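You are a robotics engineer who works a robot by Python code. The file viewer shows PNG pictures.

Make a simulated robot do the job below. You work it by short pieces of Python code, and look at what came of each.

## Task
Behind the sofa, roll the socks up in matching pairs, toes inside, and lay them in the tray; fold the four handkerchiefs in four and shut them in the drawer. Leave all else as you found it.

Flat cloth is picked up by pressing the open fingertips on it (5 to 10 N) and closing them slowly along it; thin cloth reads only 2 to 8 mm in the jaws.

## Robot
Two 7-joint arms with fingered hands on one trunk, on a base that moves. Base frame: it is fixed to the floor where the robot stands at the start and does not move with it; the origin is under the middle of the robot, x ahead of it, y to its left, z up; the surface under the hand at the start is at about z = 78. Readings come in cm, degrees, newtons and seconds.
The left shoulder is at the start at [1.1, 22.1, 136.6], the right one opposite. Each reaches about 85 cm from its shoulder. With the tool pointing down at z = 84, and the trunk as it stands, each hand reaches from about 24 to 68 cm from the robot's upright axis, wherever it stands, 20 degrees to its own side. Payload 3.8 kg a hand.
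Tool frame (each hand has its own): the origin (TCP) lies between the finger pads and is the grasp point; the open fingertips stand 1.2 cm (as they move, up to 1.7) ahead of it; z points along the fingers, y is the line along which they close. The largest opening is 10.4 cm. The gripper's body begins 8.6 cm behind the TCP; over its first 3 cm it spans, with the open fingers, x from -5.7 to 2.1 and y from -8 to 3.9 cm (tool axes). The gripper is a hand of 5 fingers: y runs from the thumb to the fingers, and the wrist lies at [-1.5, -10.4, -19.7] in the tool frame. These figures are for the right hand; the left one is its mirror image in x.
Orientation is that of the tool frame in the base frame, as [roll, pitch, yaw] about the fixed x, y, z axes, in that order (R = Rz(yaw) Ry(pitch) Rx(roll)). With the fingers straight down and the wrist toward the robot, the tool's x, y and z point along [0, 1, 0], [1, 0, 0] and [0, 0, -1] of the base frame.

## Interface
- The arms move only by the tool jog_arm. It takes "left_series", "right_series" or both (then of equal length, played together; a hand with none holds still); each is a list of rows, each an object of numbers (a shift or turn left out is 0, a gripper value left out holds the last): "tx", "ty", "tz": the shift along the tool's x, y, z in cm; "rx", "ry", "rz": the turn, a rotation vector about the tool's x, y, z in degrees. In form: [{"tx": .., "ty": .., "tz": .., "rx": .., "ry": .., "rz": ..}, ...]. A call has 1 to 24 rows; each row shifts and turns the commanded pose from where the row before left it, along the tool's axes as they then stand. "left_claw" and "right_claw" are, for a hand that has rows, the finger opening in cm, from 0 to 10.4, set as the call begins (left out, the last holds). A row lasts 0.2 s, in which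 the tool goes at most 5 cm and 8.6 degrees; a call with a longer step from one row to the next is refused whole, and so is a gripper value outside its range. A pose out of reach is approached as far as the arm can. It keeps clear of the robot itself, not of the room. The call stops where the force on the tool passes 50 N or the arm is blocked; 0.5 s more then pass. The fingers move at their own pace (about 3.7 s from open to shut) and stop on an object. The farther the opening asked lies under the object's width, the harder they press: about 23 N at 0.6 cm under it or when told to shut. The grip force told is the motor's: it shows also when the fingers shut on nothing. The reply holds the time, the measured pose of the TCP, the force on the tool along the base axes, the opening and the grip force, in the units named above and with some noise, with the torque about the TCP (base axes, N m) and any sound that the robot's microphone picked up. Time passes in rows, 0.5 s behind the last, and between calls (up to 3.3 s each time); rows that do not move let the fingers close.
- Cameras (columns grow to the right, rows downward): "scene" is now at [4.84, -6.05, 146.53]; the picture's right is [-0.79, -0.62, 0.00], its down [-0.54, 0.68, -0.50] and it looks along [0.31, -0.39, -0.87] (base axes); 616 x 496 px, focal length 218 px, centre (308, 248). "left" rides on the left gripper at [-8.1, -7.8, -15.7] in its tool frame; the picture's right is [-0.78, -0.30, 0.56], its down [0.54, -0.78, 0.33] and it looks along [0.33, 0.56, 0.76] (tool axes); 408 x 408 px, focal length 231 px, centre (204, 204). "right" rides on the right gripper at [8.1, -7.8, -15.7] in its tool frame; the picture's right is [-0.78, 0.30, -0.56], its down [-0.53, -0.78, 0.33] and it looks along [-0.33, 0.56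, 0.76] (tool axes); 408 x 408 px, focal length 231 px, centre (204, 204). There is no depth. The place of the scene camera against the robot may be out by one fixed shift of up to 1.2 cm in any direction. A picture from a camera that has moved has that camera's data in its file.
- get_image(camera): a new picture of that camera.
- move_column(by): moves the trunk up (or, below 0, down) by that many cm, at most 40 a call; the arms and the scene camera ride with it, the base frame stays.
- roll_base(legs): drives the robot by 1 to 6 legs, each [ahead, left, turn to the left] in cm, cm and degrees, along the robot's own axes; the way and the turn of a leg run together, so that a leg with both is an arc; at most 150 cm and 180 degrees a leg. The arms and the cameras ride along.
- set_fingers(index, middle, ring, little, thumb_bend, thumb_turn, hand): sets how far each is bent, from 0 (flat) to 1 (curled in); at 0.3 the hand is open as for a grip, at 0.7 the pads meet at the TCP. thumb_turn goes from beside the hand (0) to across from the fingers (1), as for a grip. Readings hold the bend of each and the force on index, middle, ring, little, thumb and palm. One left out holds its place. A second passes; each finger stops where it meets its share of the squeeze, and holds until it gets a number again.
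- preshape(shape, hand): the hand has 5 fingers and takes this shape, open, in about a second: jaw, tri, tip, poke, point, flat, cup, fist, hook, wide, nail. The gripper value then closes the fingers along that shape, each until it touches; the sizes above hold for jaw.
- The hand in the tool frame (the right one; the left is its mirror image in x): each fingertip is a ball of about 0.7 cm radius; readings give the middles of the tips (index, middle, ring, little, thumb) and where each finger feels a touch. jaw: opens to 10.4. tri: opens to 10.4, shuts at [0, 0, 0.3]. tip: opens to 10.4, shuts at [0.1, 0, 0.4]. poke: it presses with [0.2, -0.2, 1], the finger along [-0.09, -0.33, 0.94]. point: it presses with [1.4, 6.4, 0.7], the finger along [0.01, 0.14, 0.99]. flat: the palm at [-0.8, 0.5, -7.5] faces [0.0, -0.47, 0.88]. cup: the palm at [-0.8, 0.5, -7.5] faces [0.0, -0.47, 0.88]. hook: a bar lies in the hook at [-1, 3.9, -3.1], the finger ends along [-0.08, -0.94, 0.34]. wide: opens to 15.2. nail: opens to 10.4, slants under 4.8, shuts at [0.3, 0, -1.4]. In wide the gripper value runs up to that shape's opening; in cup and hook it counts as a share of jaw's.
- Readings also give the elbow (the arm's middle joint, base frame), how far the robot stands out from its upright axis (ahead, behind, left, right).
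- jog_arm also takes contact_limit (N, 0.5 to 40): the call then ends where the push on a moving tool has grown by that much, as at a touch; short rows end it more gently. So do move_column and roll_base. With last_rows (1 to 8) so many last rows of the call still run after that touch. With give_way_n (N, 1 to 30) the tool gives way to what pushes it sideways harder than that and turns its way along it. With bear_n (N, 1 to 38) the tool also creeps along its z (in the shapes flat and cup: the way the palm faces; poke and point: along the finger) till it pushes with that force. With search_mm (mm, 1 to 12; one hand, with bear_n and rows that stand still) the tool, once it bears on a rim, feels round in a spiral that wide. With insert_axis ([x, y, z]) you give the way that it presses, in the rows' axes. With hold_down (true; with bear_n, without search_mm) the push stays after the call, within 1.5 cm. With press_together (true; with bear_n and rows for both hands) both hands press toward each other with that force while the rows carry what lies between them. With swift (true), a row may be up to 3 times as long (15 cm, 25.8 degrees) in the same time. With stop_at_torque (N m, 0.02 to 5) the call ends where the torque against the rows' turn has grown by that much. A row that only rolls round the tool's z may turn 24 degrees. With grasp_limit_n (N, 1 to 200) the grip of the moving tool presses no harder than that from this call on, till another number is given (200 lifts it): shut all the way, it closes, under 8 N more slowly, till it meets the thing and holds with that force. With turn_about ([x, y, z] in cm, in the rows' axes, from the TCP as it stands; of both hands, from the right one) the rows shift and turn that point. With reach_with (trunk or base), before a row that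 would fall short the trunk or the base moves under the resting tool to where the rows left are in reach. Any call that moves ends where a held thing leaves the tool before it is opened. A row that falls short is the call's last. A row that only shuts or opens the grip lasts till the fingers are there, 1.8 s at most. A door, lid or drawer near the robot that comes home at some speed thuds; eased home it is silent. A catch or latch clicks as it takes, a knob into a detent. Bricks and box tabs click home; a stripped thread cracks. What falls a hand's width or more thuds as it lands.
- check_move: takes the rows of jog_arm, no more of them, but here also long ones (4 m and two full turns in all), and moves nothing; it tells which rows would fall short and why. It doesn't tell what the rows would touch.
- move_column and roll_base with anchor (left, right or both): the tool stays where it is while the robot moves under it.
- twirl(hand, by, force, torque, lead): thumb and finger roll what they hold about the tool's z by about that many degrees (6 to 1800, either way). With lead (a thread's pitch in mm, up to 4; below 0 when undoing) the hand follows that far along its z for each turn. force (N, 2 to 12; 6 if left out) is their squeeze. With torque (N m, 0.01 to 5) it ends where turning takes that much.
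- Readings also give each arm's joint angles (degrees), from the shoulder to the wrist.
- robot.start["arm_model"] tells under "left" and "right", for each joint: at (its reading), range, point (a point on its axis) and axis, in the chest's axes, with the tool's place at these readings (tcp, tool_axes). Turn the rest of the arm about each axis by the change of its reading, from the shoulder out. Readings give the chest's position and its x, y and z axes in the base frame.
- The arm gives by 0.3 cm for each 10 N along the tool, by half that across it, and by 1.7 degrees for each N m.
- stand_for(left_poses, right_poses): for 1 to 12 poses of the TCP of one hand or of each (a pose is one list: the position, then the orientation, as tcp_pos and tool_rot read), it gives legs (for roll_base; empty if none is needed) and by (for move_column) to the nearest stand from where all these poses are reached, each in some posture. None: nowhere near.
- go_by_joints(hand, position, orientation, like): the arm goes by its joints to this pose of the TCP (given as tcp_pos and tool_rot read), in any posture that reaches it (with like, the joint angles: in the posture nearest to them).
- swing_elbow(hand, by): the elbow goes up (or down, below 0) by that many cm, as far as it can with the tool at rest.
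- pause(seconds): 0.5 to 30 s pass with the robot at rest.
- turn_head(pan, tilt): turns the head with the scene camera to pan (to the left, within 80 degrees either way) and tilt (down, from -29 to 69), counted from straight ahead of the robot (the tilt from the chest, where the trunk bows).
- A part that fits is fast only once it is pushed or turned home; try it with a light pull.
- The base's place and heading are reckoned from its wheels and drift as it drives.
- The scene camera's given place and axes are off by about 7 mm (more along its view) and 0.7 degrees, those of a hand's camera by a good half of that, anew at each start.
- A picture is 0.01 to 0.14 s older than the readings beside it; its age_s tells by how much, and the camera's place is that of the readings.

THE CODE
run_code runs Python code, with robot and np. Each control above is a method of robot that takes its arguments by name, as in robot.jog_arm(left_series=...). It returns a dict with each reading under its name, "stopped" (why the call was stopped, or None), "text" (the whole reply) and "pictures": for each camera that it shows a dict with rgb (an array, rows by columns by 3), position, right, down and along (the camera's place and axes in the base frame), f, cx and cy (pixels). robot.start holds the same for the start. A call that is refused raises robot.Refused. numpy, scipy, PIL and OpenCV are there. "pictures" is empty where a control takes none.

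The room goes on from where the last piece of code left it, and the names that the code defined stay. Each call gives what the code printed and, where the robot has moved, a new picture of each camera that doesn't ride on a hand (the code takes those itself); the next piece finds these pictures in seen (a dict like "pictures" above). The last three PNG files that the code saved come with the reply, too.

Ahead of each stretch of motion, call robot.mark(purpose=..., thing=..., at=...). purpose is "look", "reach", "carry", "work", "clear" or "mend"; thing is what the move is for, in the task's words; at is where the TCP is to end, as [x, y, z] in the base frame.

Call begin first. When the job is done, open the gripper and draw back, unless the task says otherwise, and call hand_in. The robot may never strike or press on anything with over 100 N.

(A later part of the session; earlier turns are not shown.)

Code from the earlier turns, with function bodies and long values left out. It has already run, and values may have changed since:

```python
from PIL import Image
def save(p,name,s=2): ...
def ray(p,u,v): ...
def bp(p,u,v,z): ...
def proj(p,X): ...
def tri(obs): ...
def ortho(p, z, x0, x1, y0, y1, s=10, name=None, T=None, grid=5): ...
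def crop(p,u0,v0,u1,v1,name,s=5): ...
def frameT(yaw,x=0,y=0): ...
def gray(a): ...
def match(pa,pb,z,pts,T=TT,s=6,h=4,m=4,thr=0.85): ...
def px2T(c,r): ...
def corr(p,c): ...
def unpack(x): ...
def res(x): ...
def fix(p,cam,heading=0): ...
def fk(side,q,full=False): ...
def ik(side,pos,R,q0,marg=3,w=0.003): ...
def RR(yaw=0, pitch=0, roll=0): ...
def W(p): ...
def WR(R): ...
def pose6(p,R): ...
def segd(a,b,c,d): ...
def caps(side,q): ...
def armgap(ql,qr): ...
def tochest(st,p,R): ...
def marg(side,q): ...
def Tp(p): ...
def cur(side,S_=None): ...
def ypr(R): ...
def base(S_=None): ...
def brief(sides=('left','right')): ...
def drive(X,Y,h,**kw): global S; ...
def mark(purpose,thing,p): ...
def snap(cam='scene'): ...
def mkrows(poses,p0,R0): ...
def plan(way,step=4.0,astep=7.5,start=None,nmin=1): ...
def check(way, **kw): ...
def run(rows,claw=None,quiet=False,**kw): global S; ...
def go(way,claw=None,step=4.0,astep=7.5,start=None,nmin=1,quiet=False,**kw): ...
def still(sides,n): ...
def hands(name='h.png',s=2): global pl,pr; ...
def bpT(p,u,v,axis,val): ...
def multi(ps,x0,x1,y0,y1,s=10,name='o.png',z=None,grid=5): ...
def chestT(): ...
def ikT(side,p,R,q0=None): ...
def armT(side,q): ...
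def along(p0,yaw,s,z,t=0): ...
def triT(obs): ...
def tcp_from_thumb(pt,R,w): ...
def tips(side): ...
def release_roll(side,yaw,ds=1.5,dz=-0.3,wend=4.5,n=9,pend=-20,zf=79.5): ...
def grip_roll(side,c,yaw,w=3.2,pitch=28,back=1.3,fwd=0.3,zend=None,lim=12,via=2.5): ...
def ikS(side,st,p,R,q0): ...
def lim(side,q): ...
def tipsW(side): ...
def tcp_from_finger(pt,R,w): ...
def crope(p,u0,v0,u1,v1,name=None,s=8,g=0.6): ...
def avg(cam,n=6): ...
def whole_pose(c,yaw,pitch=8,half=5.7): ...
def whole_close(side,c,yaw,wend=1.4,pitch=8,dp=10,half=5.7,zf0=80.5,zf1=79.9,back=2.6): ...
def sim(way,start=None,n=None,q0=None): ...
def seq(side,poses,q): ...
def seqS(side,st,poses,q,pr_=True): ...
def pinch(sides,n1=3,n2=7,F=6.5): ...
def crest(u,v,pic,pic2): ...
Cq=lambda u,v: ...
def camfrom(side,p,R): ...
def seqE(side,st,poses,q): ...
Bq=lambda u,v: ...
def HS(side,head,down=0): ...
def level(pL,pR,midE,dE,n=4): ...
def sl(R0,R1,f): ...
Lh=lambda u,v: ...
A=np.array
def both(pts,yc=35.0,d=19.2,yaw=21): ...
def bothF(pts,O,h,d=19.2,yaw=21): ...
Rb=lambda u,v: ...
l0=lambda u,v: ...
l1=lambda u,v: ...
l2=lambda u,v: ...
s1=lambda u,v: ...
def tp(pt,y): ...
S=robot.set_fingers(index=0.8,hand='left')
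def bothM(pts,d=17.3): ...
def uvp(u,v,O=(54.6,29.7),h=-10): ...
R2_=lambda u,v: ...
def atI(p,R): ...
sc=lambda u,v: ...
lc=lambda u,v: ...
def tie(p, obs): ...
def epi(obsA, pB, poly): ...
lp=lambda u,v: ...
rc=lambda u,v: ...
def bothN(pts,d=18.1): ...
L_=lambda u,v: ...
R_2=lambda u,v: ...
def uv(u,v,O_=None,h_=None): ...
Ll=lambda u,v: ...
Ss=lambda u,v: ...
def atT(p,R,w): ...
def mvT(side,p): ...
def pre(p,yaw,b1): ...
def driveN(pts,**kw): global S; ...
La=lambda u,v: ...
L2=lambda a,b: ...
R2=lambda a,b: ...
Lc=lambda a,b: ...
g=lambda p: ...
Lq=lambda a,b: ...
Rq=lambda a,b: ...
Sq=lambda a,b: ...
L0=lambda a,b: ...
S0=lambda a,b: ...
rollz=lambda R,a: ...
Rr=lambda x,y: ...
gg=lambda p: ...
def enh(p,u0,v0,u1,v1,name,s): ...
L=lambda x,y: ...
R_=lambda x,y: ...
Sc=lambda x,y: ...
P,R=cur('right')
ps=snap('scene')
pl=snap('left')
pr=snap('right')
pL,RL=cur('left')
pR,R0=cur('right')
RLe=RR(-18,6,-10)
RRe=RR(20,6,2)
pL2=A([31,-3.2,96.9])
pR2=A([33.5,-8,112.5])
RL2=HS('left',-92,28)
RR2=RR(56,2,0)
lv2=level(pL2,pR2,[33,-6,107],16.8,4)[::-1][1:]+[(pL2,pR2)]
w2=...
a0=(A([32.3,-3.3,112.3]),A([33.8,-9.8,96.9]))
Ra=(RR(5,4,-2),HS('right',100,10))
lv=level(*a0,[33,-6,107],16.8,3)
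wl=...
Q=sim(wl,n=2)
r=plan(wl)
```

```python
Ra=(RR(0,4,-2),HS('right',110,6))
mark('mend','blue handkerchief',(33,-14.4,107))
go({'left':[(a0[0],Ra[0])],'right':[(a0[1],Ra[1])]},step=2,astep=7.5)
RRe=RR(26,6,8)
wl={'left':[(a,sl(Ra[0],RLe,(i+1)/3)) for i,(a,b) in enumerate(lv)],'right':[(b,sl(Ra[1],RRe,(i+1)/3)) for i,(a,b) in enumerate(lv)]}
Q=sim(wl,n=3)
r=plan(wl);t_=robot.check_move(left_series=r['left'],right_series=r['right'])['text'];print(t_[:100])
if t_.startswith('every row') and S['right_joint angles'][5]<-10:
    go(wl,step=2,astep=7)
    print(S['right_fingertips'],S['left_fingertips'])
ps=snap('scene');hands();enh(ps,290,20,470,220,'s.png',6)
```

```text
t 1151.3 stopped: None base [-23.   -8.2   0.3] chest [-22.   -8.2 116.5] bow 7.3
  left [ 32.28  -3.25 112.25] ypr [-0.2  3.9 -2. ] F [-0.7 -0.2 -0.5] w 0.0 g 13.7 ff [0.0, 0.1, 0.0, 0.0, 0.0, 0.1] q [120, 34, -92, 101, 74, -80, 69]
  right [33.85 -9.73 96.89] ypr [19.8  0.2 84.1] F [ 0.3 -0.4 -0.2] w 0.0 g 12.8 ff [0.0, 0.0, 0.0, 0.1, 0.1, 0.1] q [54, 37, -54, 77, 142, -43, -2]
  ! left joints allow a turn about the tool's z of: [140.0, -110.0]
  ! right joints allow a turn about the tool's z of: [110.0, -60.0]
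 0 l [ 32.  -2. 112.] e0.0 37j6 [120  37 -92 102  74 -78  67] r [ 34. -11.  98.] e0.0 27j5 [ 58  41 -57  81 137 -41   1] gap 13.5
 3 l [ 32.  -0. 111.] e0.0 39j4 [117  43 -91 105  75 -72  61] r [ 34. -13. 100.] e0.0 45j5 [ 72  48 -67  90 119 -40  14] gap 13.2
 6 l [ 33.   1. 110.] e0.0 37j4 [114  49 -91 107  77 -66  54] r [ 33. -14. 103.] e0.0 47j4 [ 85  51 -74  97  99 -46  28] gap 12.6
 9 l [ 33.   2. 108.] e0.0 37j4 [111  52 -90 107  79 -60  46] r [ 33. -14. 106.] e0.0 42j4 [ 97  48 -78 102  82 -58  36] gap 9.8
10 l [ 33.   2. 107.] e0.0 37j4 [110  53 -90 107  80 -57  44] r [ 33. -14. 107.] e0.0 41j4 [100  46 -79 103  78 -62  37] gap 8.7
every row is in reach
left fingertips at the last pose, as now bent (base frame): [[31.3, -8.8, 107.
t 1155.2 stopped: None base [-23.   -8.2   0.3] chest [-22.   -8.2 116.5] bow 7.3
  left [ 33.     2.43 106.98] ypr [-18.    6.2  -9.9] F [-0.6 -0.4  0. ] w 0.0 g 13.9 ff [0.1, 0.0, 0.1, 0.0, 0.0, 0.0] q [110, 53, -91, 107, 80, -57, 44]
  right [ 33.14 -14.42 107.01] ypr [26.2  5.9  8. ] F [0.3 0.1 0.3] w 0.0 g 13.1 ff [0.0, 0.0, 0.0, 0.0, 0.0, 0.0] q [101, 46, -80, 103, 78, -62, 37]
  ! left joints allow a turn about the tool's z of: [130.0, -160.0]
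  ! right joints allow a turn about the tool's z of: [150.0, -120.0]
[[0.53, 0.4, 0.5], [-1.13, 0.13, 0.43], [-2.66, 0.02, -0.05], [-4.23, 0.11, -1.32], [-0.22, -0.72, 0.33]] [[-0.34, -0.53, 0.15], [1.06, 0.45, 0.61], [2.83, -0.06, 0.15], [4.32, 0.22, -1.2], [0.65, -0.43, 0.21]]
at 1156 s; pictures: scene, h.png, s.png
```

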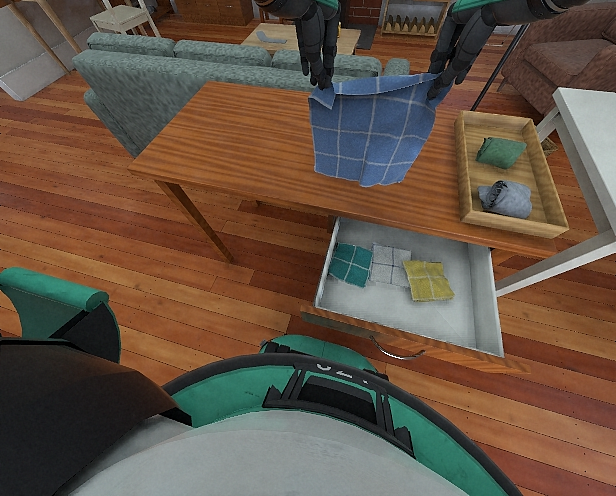

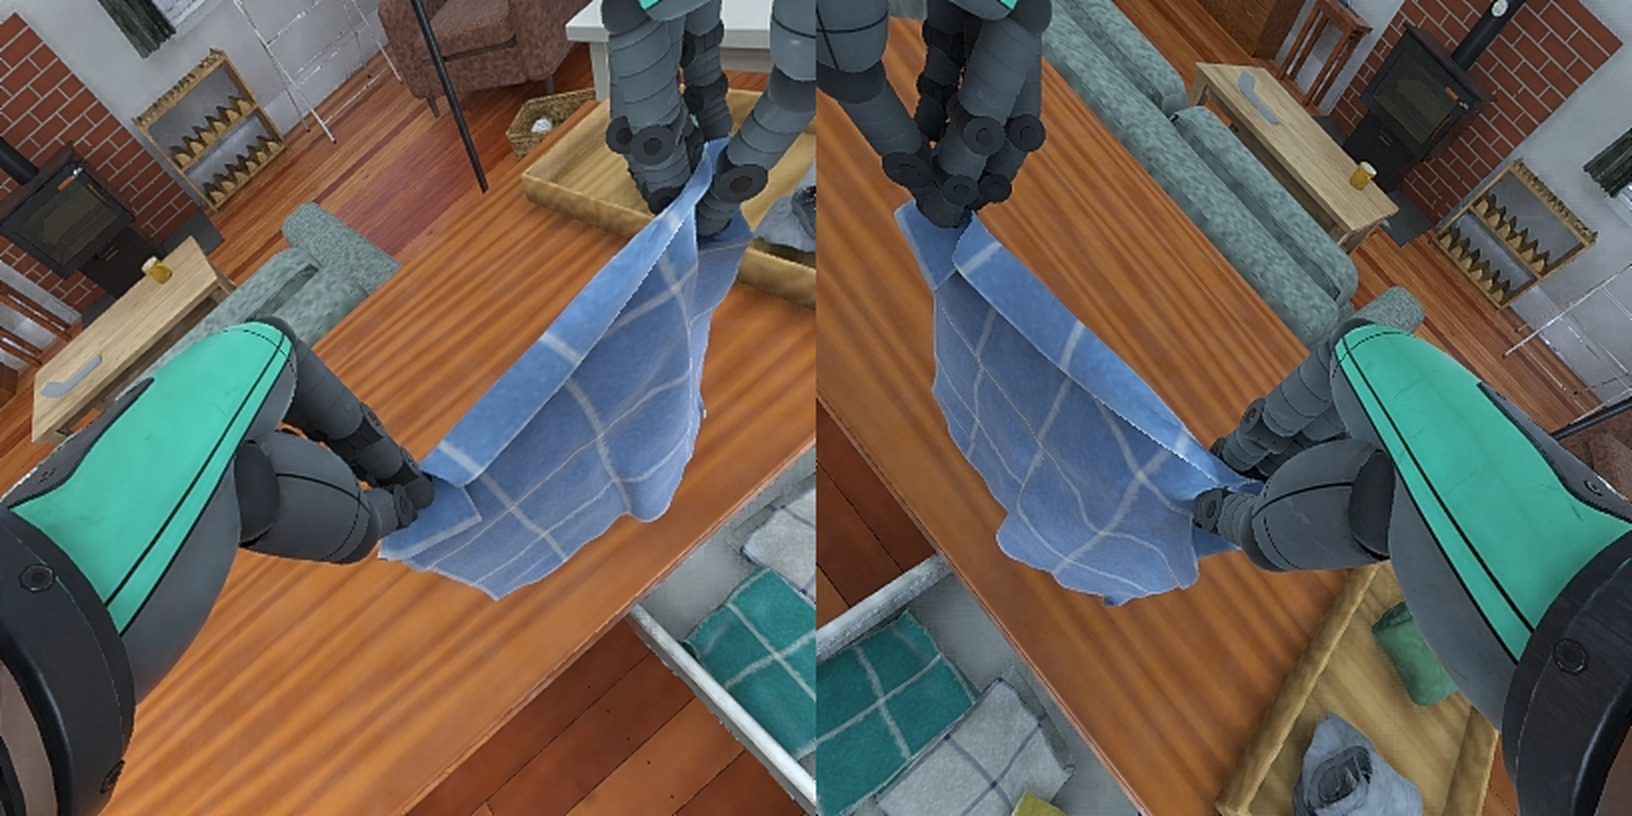

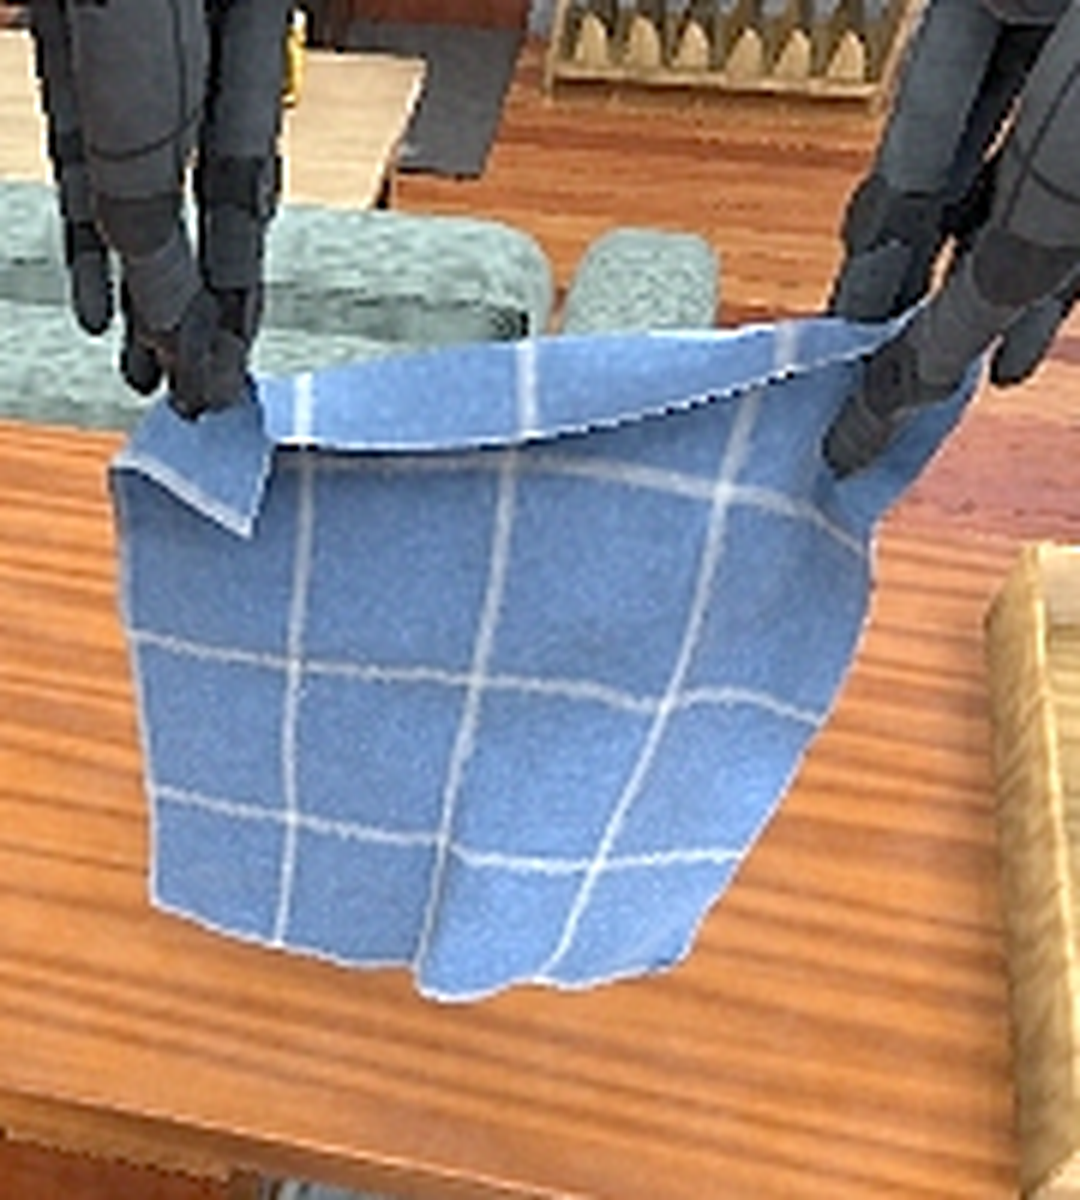

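```python
pL,RL=cur('left');pR,R0=cur('right')
pL2=A([31,-3.6,96.9]);pR2=A([33.5,-8,112.5]);RL2=HS('left',-92,24);RR2=RR(56,-8,-6);print(np.linalg.norm(pL2-pR2))
lv2=level(pL2,pR2,(pL+pR)/2,16.8,4)[::-1][1:]+[(pL2,pR2)]
w2={'left':[(a,sl(RL,RL2,(i+1)/4)) for i,(a,b) in enumerate(lv2)],'right':[(b,sl(R0,RR2,(i+1)/4)) for i,(a,b) in enumerate(lv2)]}
Q2=sim(w2,n=2)
r=plan(w2);print(robot.check_move(left_series=r['left'],right_series=r['right'])['text'][:100])
```

```text
16.400304875214967
 0 l [ 33.   2. 105.] e0.0 36j4 [107  56 -91 108  81 -52  46] r [ 33. -14. 108.] e0.0 44j4 [102  44 -79 100  82 -64  31] gap 10.2
 2 l [ 32.   1. 102.] e0.0 35j4 [100  60 -91 109  84 -40  50] r [ 33. -13. 110.] e0.0 46j6 [105  39 -78  94  87 -69  20] gap 11.9
 4 l [ 32.  -0. 100.] e0.0 34j4 [ 92  62 -91 110  88 -27  54] r [ 34. -12. 112.] e0.0 41j6 [107  33 -78  87  90 -74  11] gap 12.0
 6 l [31. -2. 98.] e0.0 35j4 [ 85  61 -91 109  93 -14  55] r [ 34.  -9. 112.] e0.0 37j6 [109  26 -78  80  92 -78   2] gap 11.9
 7 l [31. -4. 97.] e0.0 36j4 [ 79  60 -90 108  98  -8  53] r [ 34.  -8. 112.] e0.0 36j6 [110  22 -78  76  93 -79  -2] gap 11.8
every row is in reach
left fingertips at the last pose, as now bent (base frame): [[27.4, -13.9, 97.
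at 1156 s; pictures: scene
```

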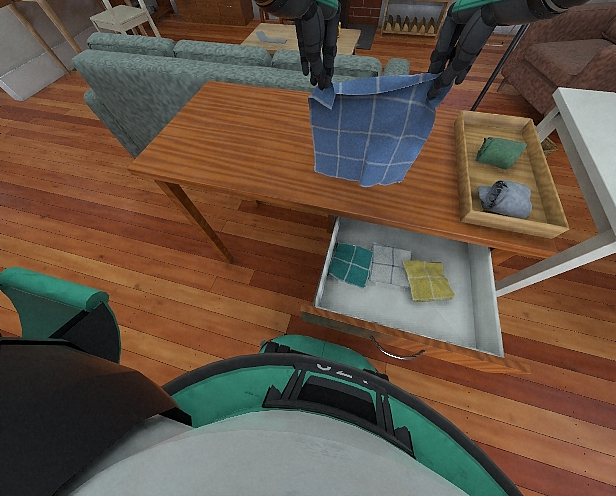

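```python
mark('mend','blue handkerchief',pL2)
go(w2,step=2.2,astep=7)
print(S['right_fingertips'][4])
ps0=snap('scene');enh(ps0,320,30,440,220,'s0.png',6)
if not S['stopped']:
    P,R=cur('left');R3=HS('left',-96,10)
    go({'left':[(P-0.5*R[:,2],R)]},claw={'left':3.3},nmin=3,quiet=True)
    go({'left':[(P-3.5*R[:,2]+A([0,0.5,-1.5]),sl(R,R3,0.5)),(A([31,4.5,95]),R3)]},step=2)
    ps=snap('scene');pl=snap('left');pr=snap('right')
    im=Image.fromarray(np.hstack([g(pl)['rgb'],g(pr)['rgb']]).astype('uint8'));im.resize((im.width*2,im.height*2),Image.LANCZOS).save('h.png');enh(ps,300,30,440,220,'s.png',6)
```

```text
t 1158.8 stopped: None base [-23.   -8.2   0.3] chest [-22.   -8.2 116.5] bow 7.3
  left [30.99 -3.7  97.  ] ypr [ -2.  -0. -66.] F [-1.1 -0.9  1.4] w 0.0 g 14.1 ff [0.0, 0.0, 0.0, 0.0, 0.0, 0.1] q [80, 60, -90, 108, 98, -8, 53]
  right [ 33.36  -8.01 112.49] ypr [55.8 -8.4 -5.9] F [-0.3 -0.  -0.8] w 0.0 g 12.9 ff [0.1, 0.0, 0.0, 0.0, 0.0, 0.0] q [110, 22, -78, 76, 93, -80, -2]
  ! left joints allow a turn about the tool's z of: [0.0, 0.0]
  ! right joints allow a turn about the tool's z of: [130.0, -50.0]
[-0.07, -0.58, 0.28]
t 1163.0 stopped: None base [-23.   -8.2   0.3] chest [-22.   -8.2 116.6] bow 7.3
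  left [30.95  4.56 95.  ] ypr [ -5.7  -0.2 -80. ] F [-1.3 -1.6  0.7] w 3.15 g 0.1 ff [0.0, 0.0, 0.0, 0.0, 0.0, 0.1] q [36, 56, -42, 95, 143, -32, -3]
  ! left joints allow a turn about the tool's z of: [100.0, -150.0]
at 1165 s; pictures: scene, s0.png, h.png, s.png
```

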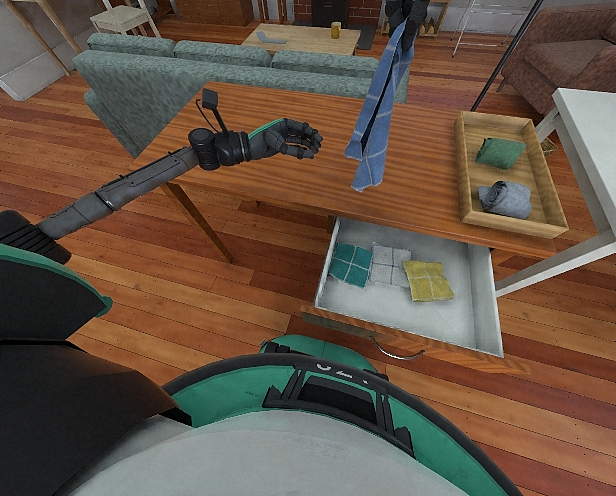

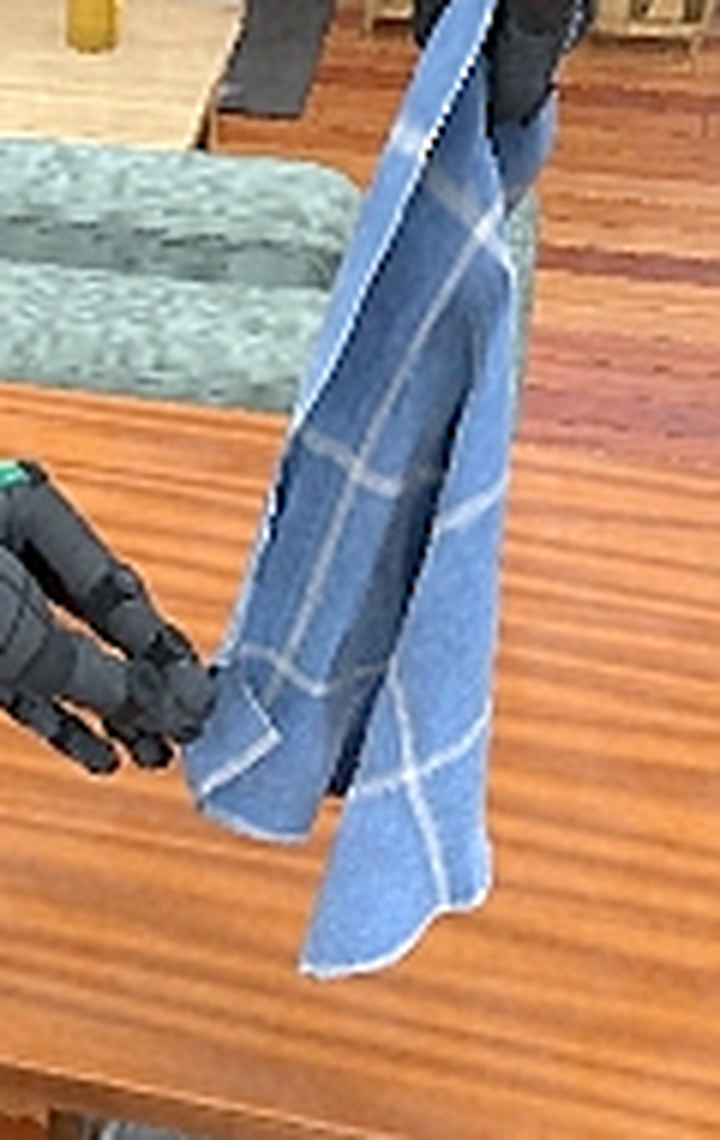

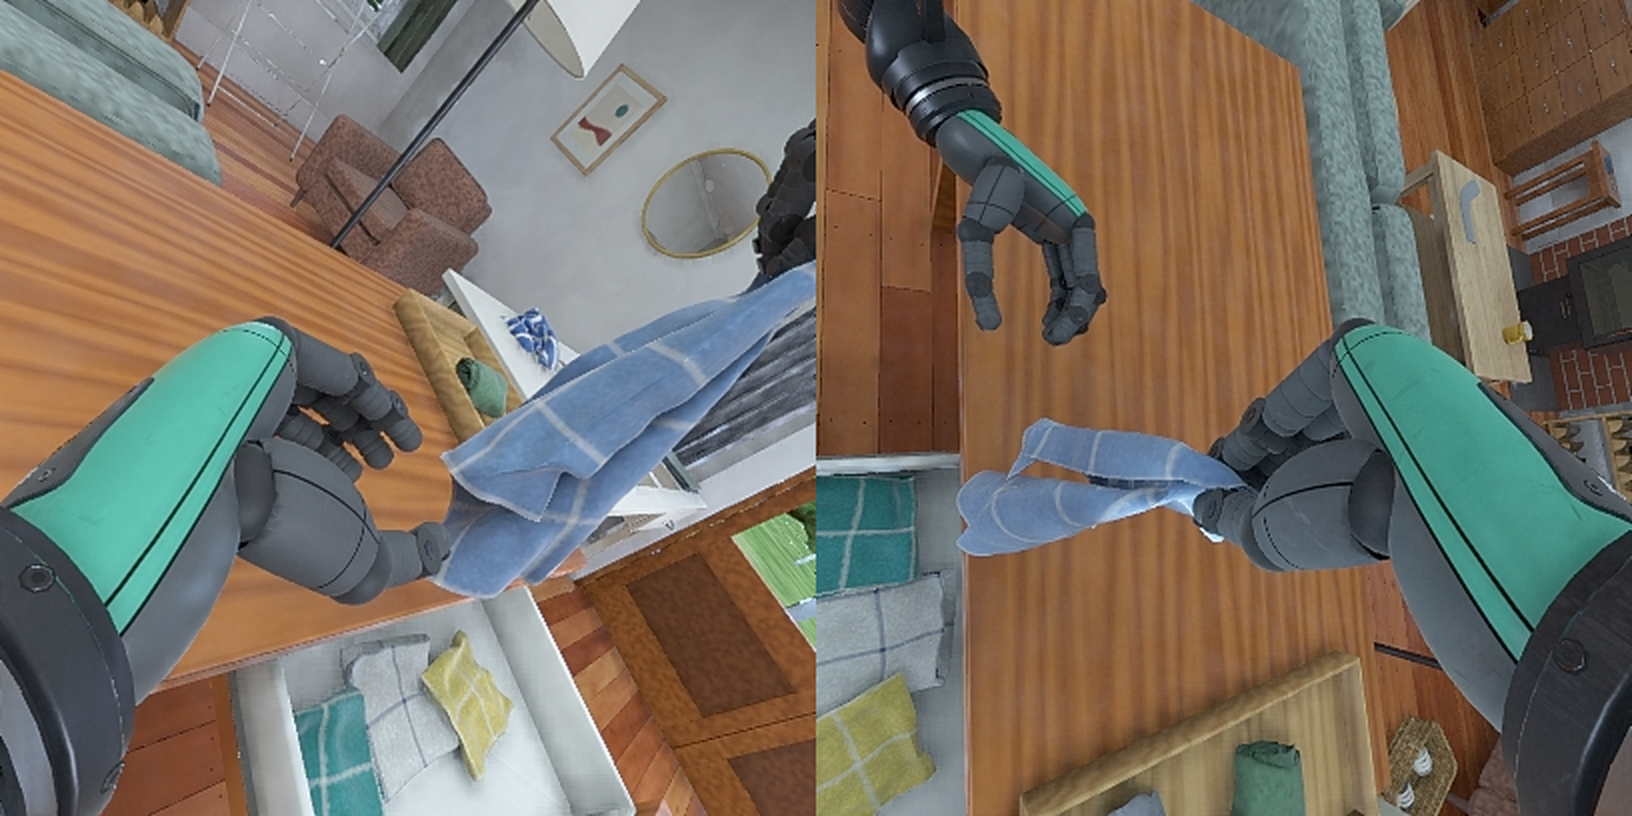

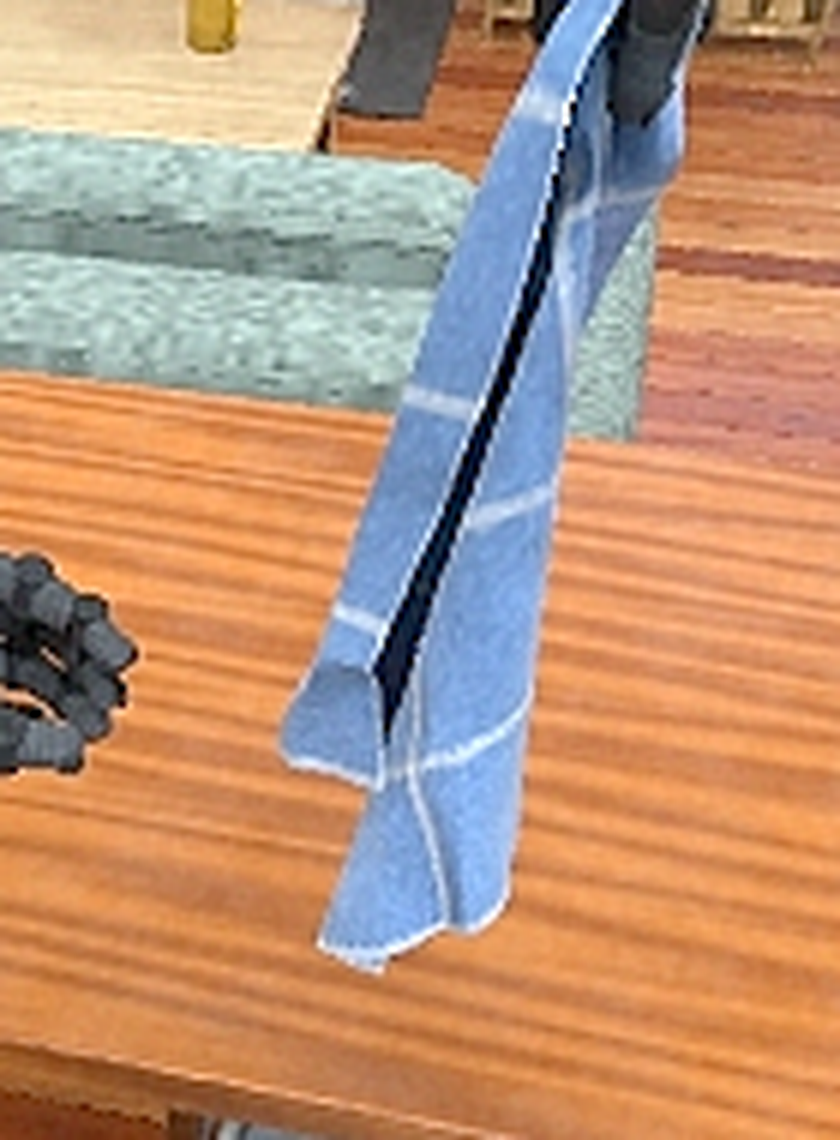

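```python
ps=snap('scene');pl=snap('left');pr=snap('right')
enh(pl,205,170,345,310,'l.png',8);enh(pr,60,195,220,290,'r.png',8);enh(ps,335,110,400,200,'s.png',12)
```

```text
at 1168 s; pictures: l.png, r.png, s.png
```

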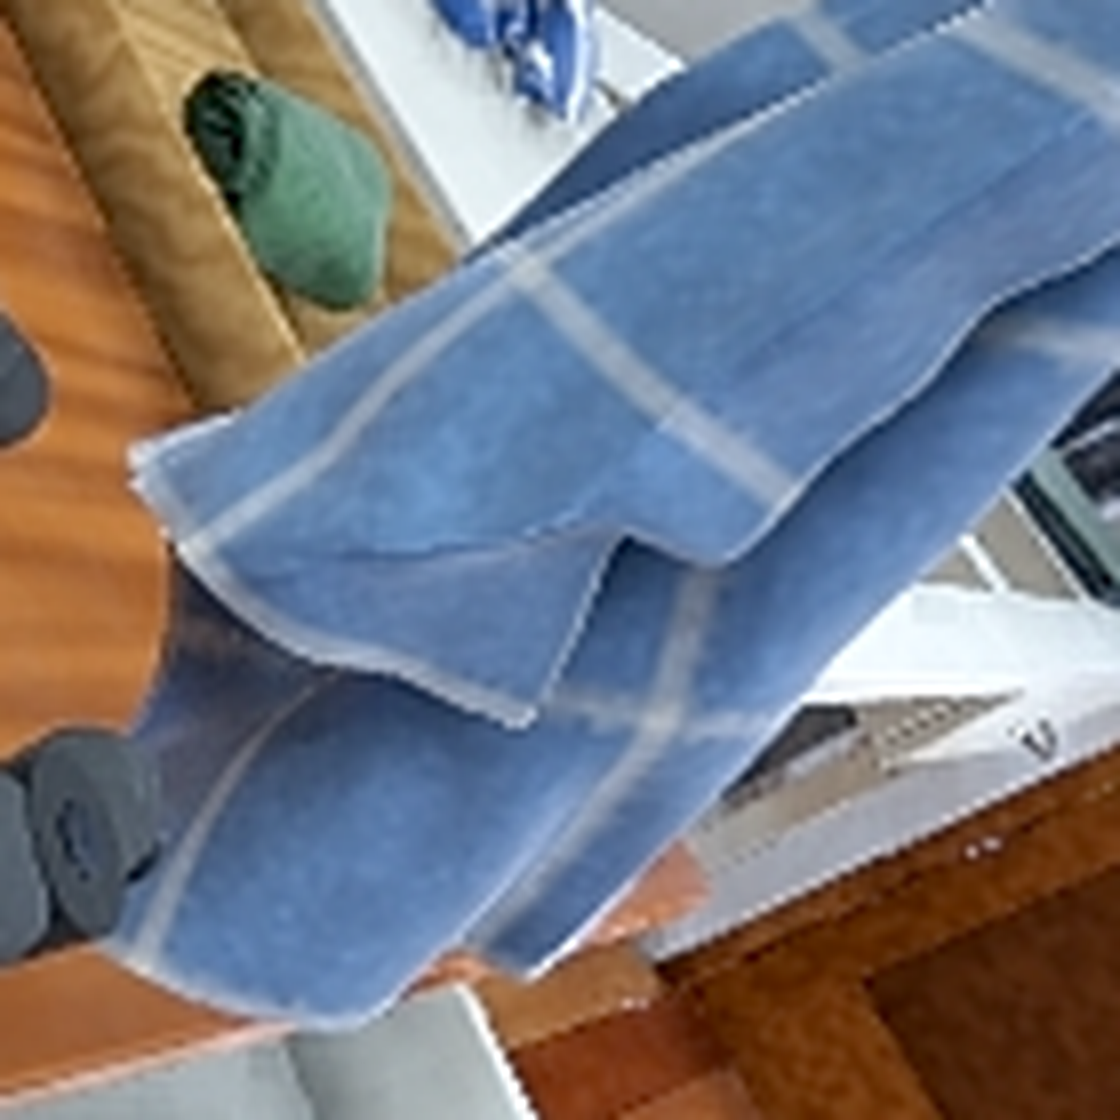

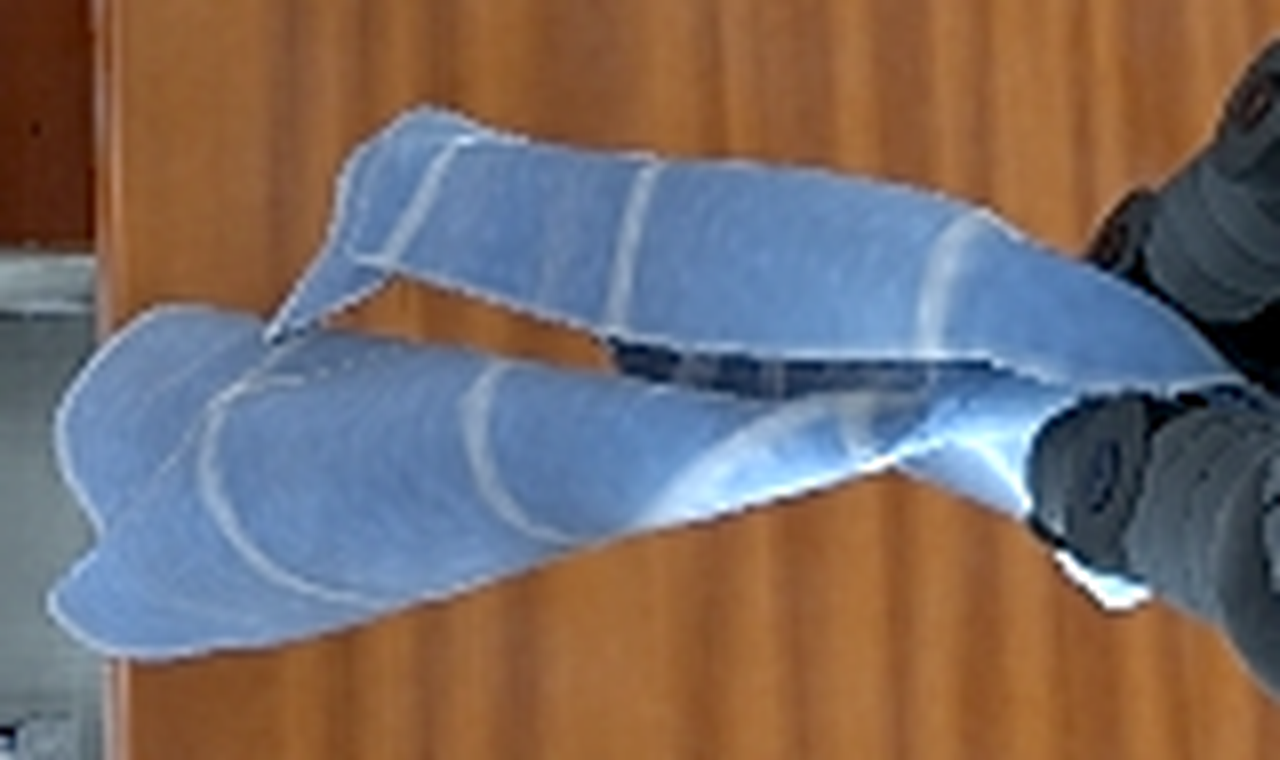

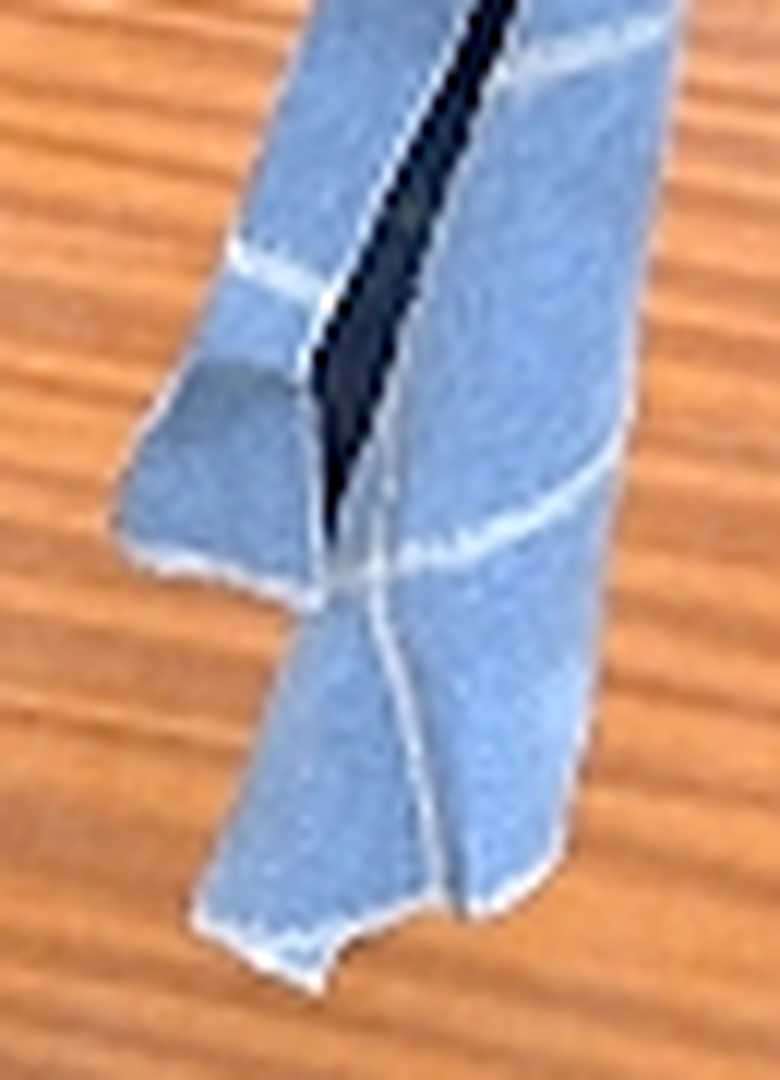

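```python
L=lambda x,y:(pl,205+x/8,170+y/8);R_=lambda x,y:(pr,60+x/8,195+y/8);Sc=lambda x,y:(ps,335+x/12,110+y/12)
F_={'T':[L(535,722),R_(267,340),Sc(320,605)],'h1_18':[L(788,505),R_(388,265),Sc(325,297)],'h1_19':[L(725,562),R_(352,258),Sc(305,365)],'crease_h1':[L(620,535),R_(395,275),Sc(312,395)],
'h2_3':[L(330,660),R_(335,235),Sc(215,570)],'h2_6':[L(195,552),R_(385,130),Sc(118,530)],'h1_12':[L(1130,125),R_(615,330)],'c':[L(665,720),R_(215,410),Sc(378,570)],'bulge':[L(345,1025),R_(110,340),Sc(200,915)],'x18_6':[L(520,265),R_(465,140),Sc(232,250)]}
for k,v in F_.items(): print(k,triT(v),triT(v[:2]) if len(v)>2 else '',triT([v[0],v[2]]) if len(v)>2 else '')
print(tips('left').round(2))
for t in tips('left')[[0,4]]: print(proj(pr,W(t))*2+[816,0],proj(pl,W(t))*2,proj(ps,W(t)))
print(triT([(pr,(988-816)/2,318/2),(pl,437/2,537/2)]),triT([(pr,(1060-816)/2,333/2),(pl,404/2,436/2)]))
```

```text
T (array([28.82, -6.01, 95.12]), np.float64(2.3)) (array([28.84, -5.94, 95.25]), np.float64(1.6)) (array([28.95, -6.09, 95.07]), np.float64(1.5))
h1_18 (array([ 29.51,  -5.1 , 100.03]), np.float64(1.1)) (array([ 29.51,  -5.13, 100.01]), np.float64(1.1)) (array([ 29.6 ,  -5.08, 100.03]), np.float64(0.3))
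h1_19 (array([29.26, -4.96, 99.01]), np.float64(1.2)) (array([29.26, -4.94, 99.  ]), np.float64(1.2)) (array([29.37, -4.99, 98.99]), np.float64(0.3))
crease_h1 (array([30.2 , -5.16, 97.9 ]), np.float64(2.0)) (array([30.21, -5.14, 97.93]), np.float64(1.8)) (array([30.37, -5.19, 97.87]), np.float64(0.9))
h2_3 (array([30.46, -4.09, 93.84]), np.float64(3.2)) (array([30.43, -4.11, 93.71]), np.float64(3.2)) (array([30.79, -4.1 , 93.76]), np.float64(0.1))
h2_6 (array([31.74, -2.14, 93.54]), np.float64(6.7)) (array([31.74, -2.12, 93.55]), np.float64(6.7)) (array([32.38, -2.19, 93.37]), np.float64(2.4))
h1_12 (array([ 31.19,  -6.32, 105.57]), np.float64(4.9))  
c (array([28.01, -6.92, 96.51]), np.float64(3.2)) (array([28.03, -6.98, 96.52]), np.float64(3.1)) (array([28.26, -6.89, 96.46]), np.float64(1.4))
bulge (array([26.65, -5.48, 90.23]), np.float64(3.0)) (array([26.81, -5.63, 90.59]), np.float64(1.5)) (array([26.34, -5.3 , 90.4 ]), np.float64(3.7))
x18_6 (array([32.13, -3.08, 99.01]), np.float64(12.9)) (array([32.08, -2.8 , 99.14]), np.float64(12.3)) (array([33.32, -3.33, 98.79]), np.float64(4.9))
[[33.19  3.81 95.45]
 [33.31  4.13 93.83]
 [33.38  4.79 92.39]
 [33.75  6.33 91.02]
 [28.44  4.55 94.99]]
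[1068.53455402  336.11437937] [406.2567213  438.52453155] [320.26455074 138.34640326]
[995.87149897 320.11194143] [429.96876536 544.906933  ] [311.65642016 153.73548284]
(array([28.22,  4.55, 95.41]), np.float64(4.3)) (array([32.88,  4.08, 95.51]), np.float64(3.5))
at 1168 s; pictures: none, as the robot has not moved
```

```python
for Rt in [(50,-22,-40),(40,-25,-42),(56,-20,-50),(30,-25,-40)]:
    w={'right':[(A([33.5,-8.5,112.3]),RR(*Rt))]};print(Rt);Q=sim(w,n=9);print(robot.check_move(right_series=plan(w)['right'])['text'][:80])
```

```text
(50, -22, -40)
 0 r [ 33.  -8. 112.] e0.0 34j6 [112  20 -81  77  89 -81  -1] gap 17.9
 4 r [ 34.  -8. 112.] e0.0 28j6 [119  13 -92  83  74 -87  -1] gap 16.9
every row is in reach
right fingertips at the last pose, as now bent (base frame
(40, -25, -42)
 0 r [ 33.  -8. 112.] e0.0 33j6 [112  20 -81  76  89 -82   0] gap 17.9
 5 r [ 34.  -8. 112.] e0.0 22j6 [120   6 -95  75  75 -93   4] gap 16.8
every row is in reach
right fingertips at the last pose, as now bent (base frame
(56, -20, -50)
 0 r [ 33.  -8. 112.] e0.0 35j6 [112  21 -80  78  89 -80  -2] gap 17.9
 6 r [ 34.  -8. 112.] e0.0 33j6 [120  17 -94  94  66 -82  -2] gap 16.7
every row is in reach
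right fingertips at the last pose, as now bent (base frame
(30, -25, -40)
 0 r [ 33.  -8. 112.] e0.0 33j6 [112  19 -81  76  89 -82   2] gap 17.9
 5 r [ 34.  -8. 112.] e0.0 18j6 [120   2 -96  66  77 -97   9] gap 17.0
every row is in reach
right fingertips at the last pose, as now bent (base frame
at 1168 s; pictures: scene
```

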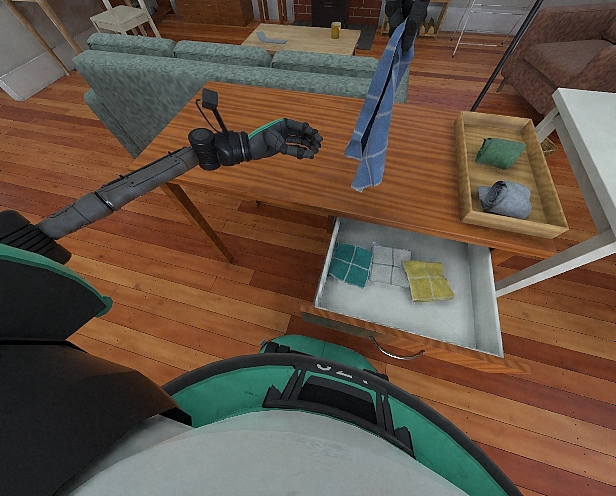

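```python
go({'right':[(A([33.5,-8.5,112.3]),RR(36,-22,-46))]},step=2,astep=6)
print(S['right_fingertips'])
ps=snap('scene');pl=snap('left');pr=snap('right')
im=Image.fromarray(np.hstack([g(pl)['rgb'],g(pr)['rgb']]).astype('uint8'));im.resize((im.width*2,im.height*2),Image.LANCZOS).save('h.png');enh(ps,300,30,440,220,'s.png',6)
```

```text
t 1169.8 stopped: None base [-23.   -8.2   0.3] chest [-22.   -8.2 116.6] bow 7.2
  right [ 33.54  -8.49 112.29] ypr [ 36.3 -21.7 -46. ] F [0.2 0.3 0.3] w 0.0 g 13.1 ff [0.0, 0.1, 0.1, 0.0, 0.1, 0.0] q [122, 6, -97, 78, 72, -93, 9]
  ! right joints allow a turn about the tool's z of: [90.0, -60.0]
[[0.42, 0.34, 0.51], [-1.06, 0.0, 0.42], [-2.66, 0.02, -0.05], [-4.23, 0.11, -1.32], [-0.07, -0.58, 0.28]]
at 1172 s; pictures: scene, h.png, s.png
```

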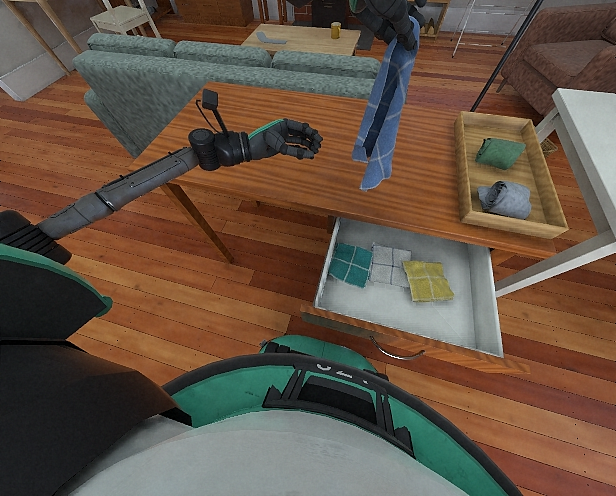

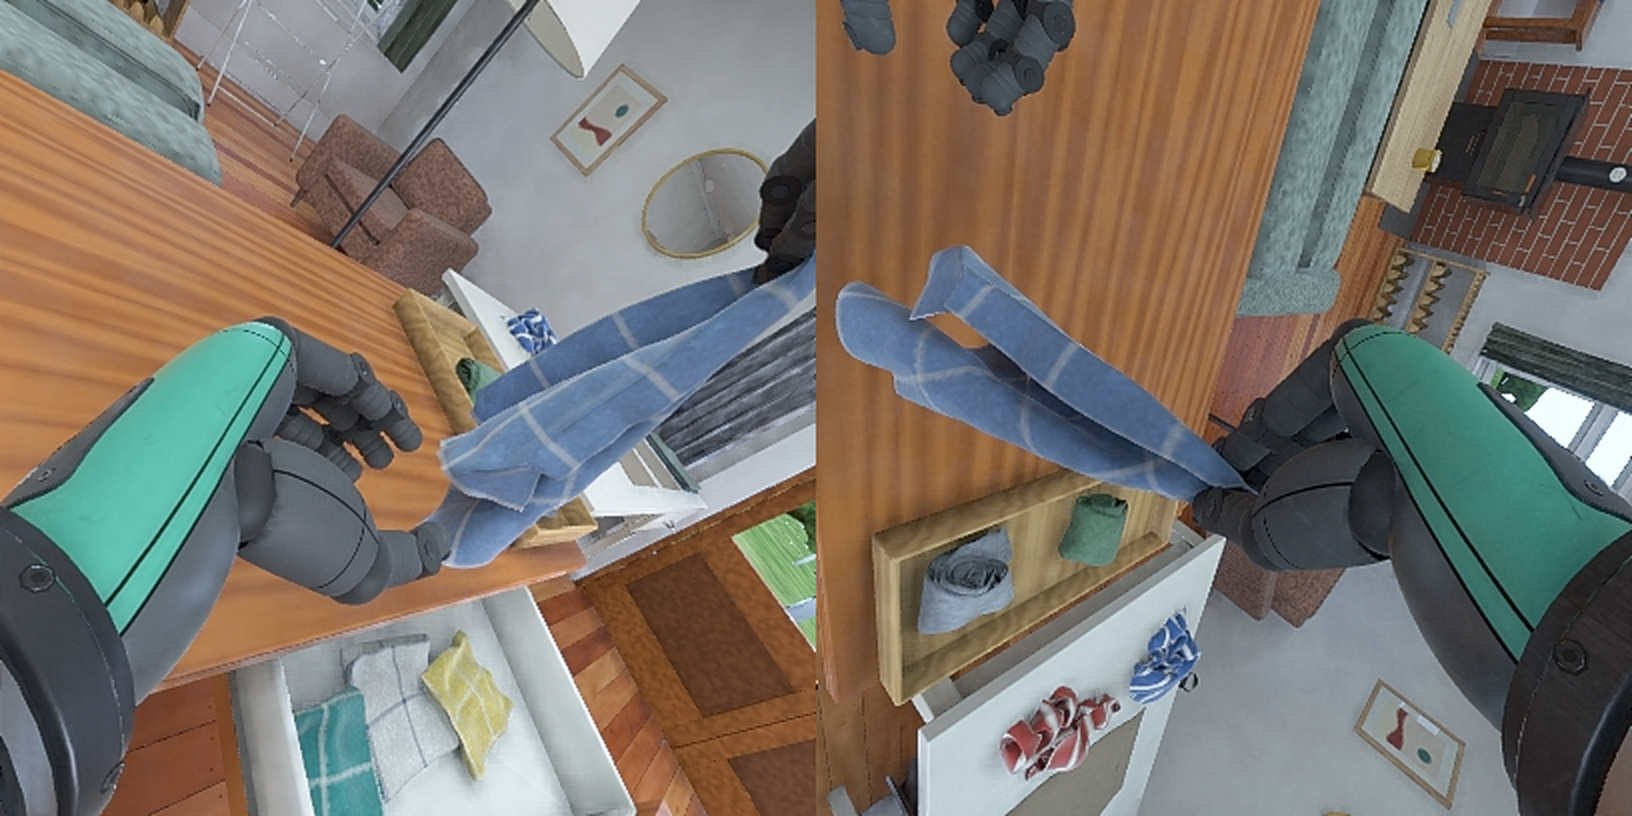

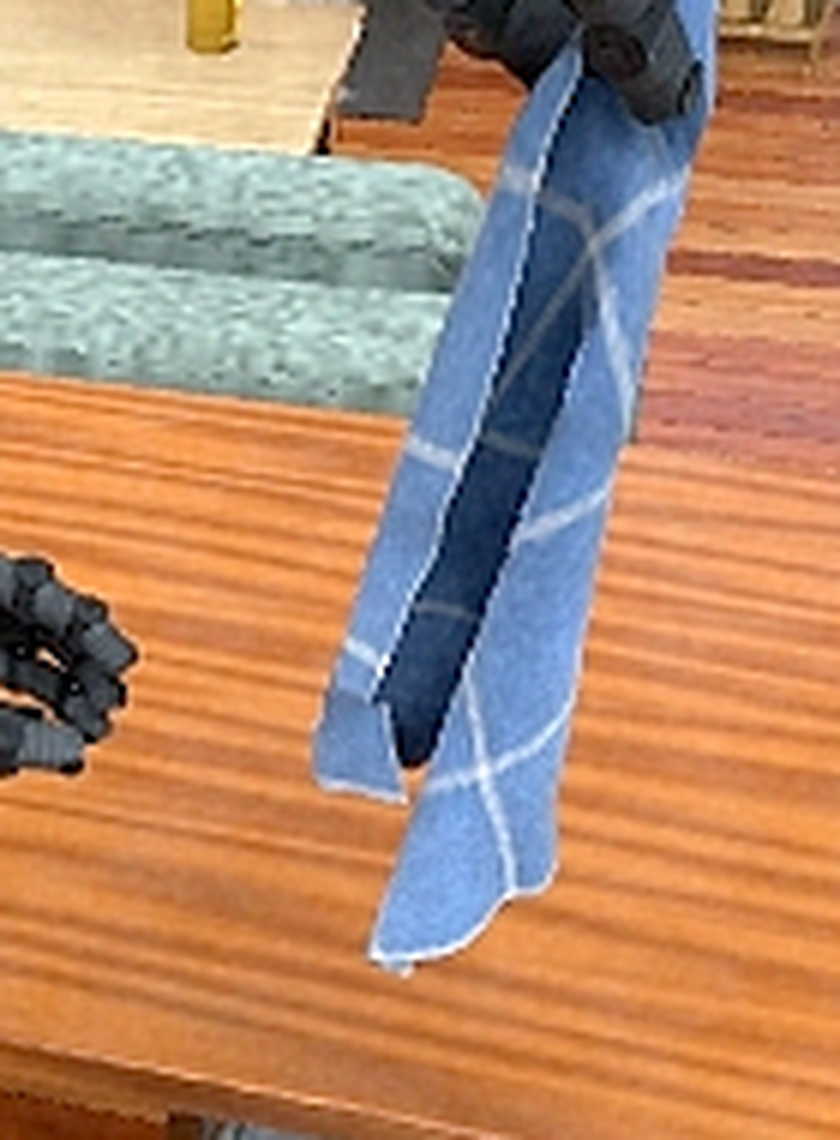

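```python
ps=snap('scene');pl=snap('left');pr=snap('right')
enh(pl,205,170,345,310,'l.png',8);enh(pr,0,110,150,230,'r.png',8);enh(ps,340,110,405,200,'s.png',12)
```

```text
at 1172 s; pictures: l.png, r.png, s.png
```

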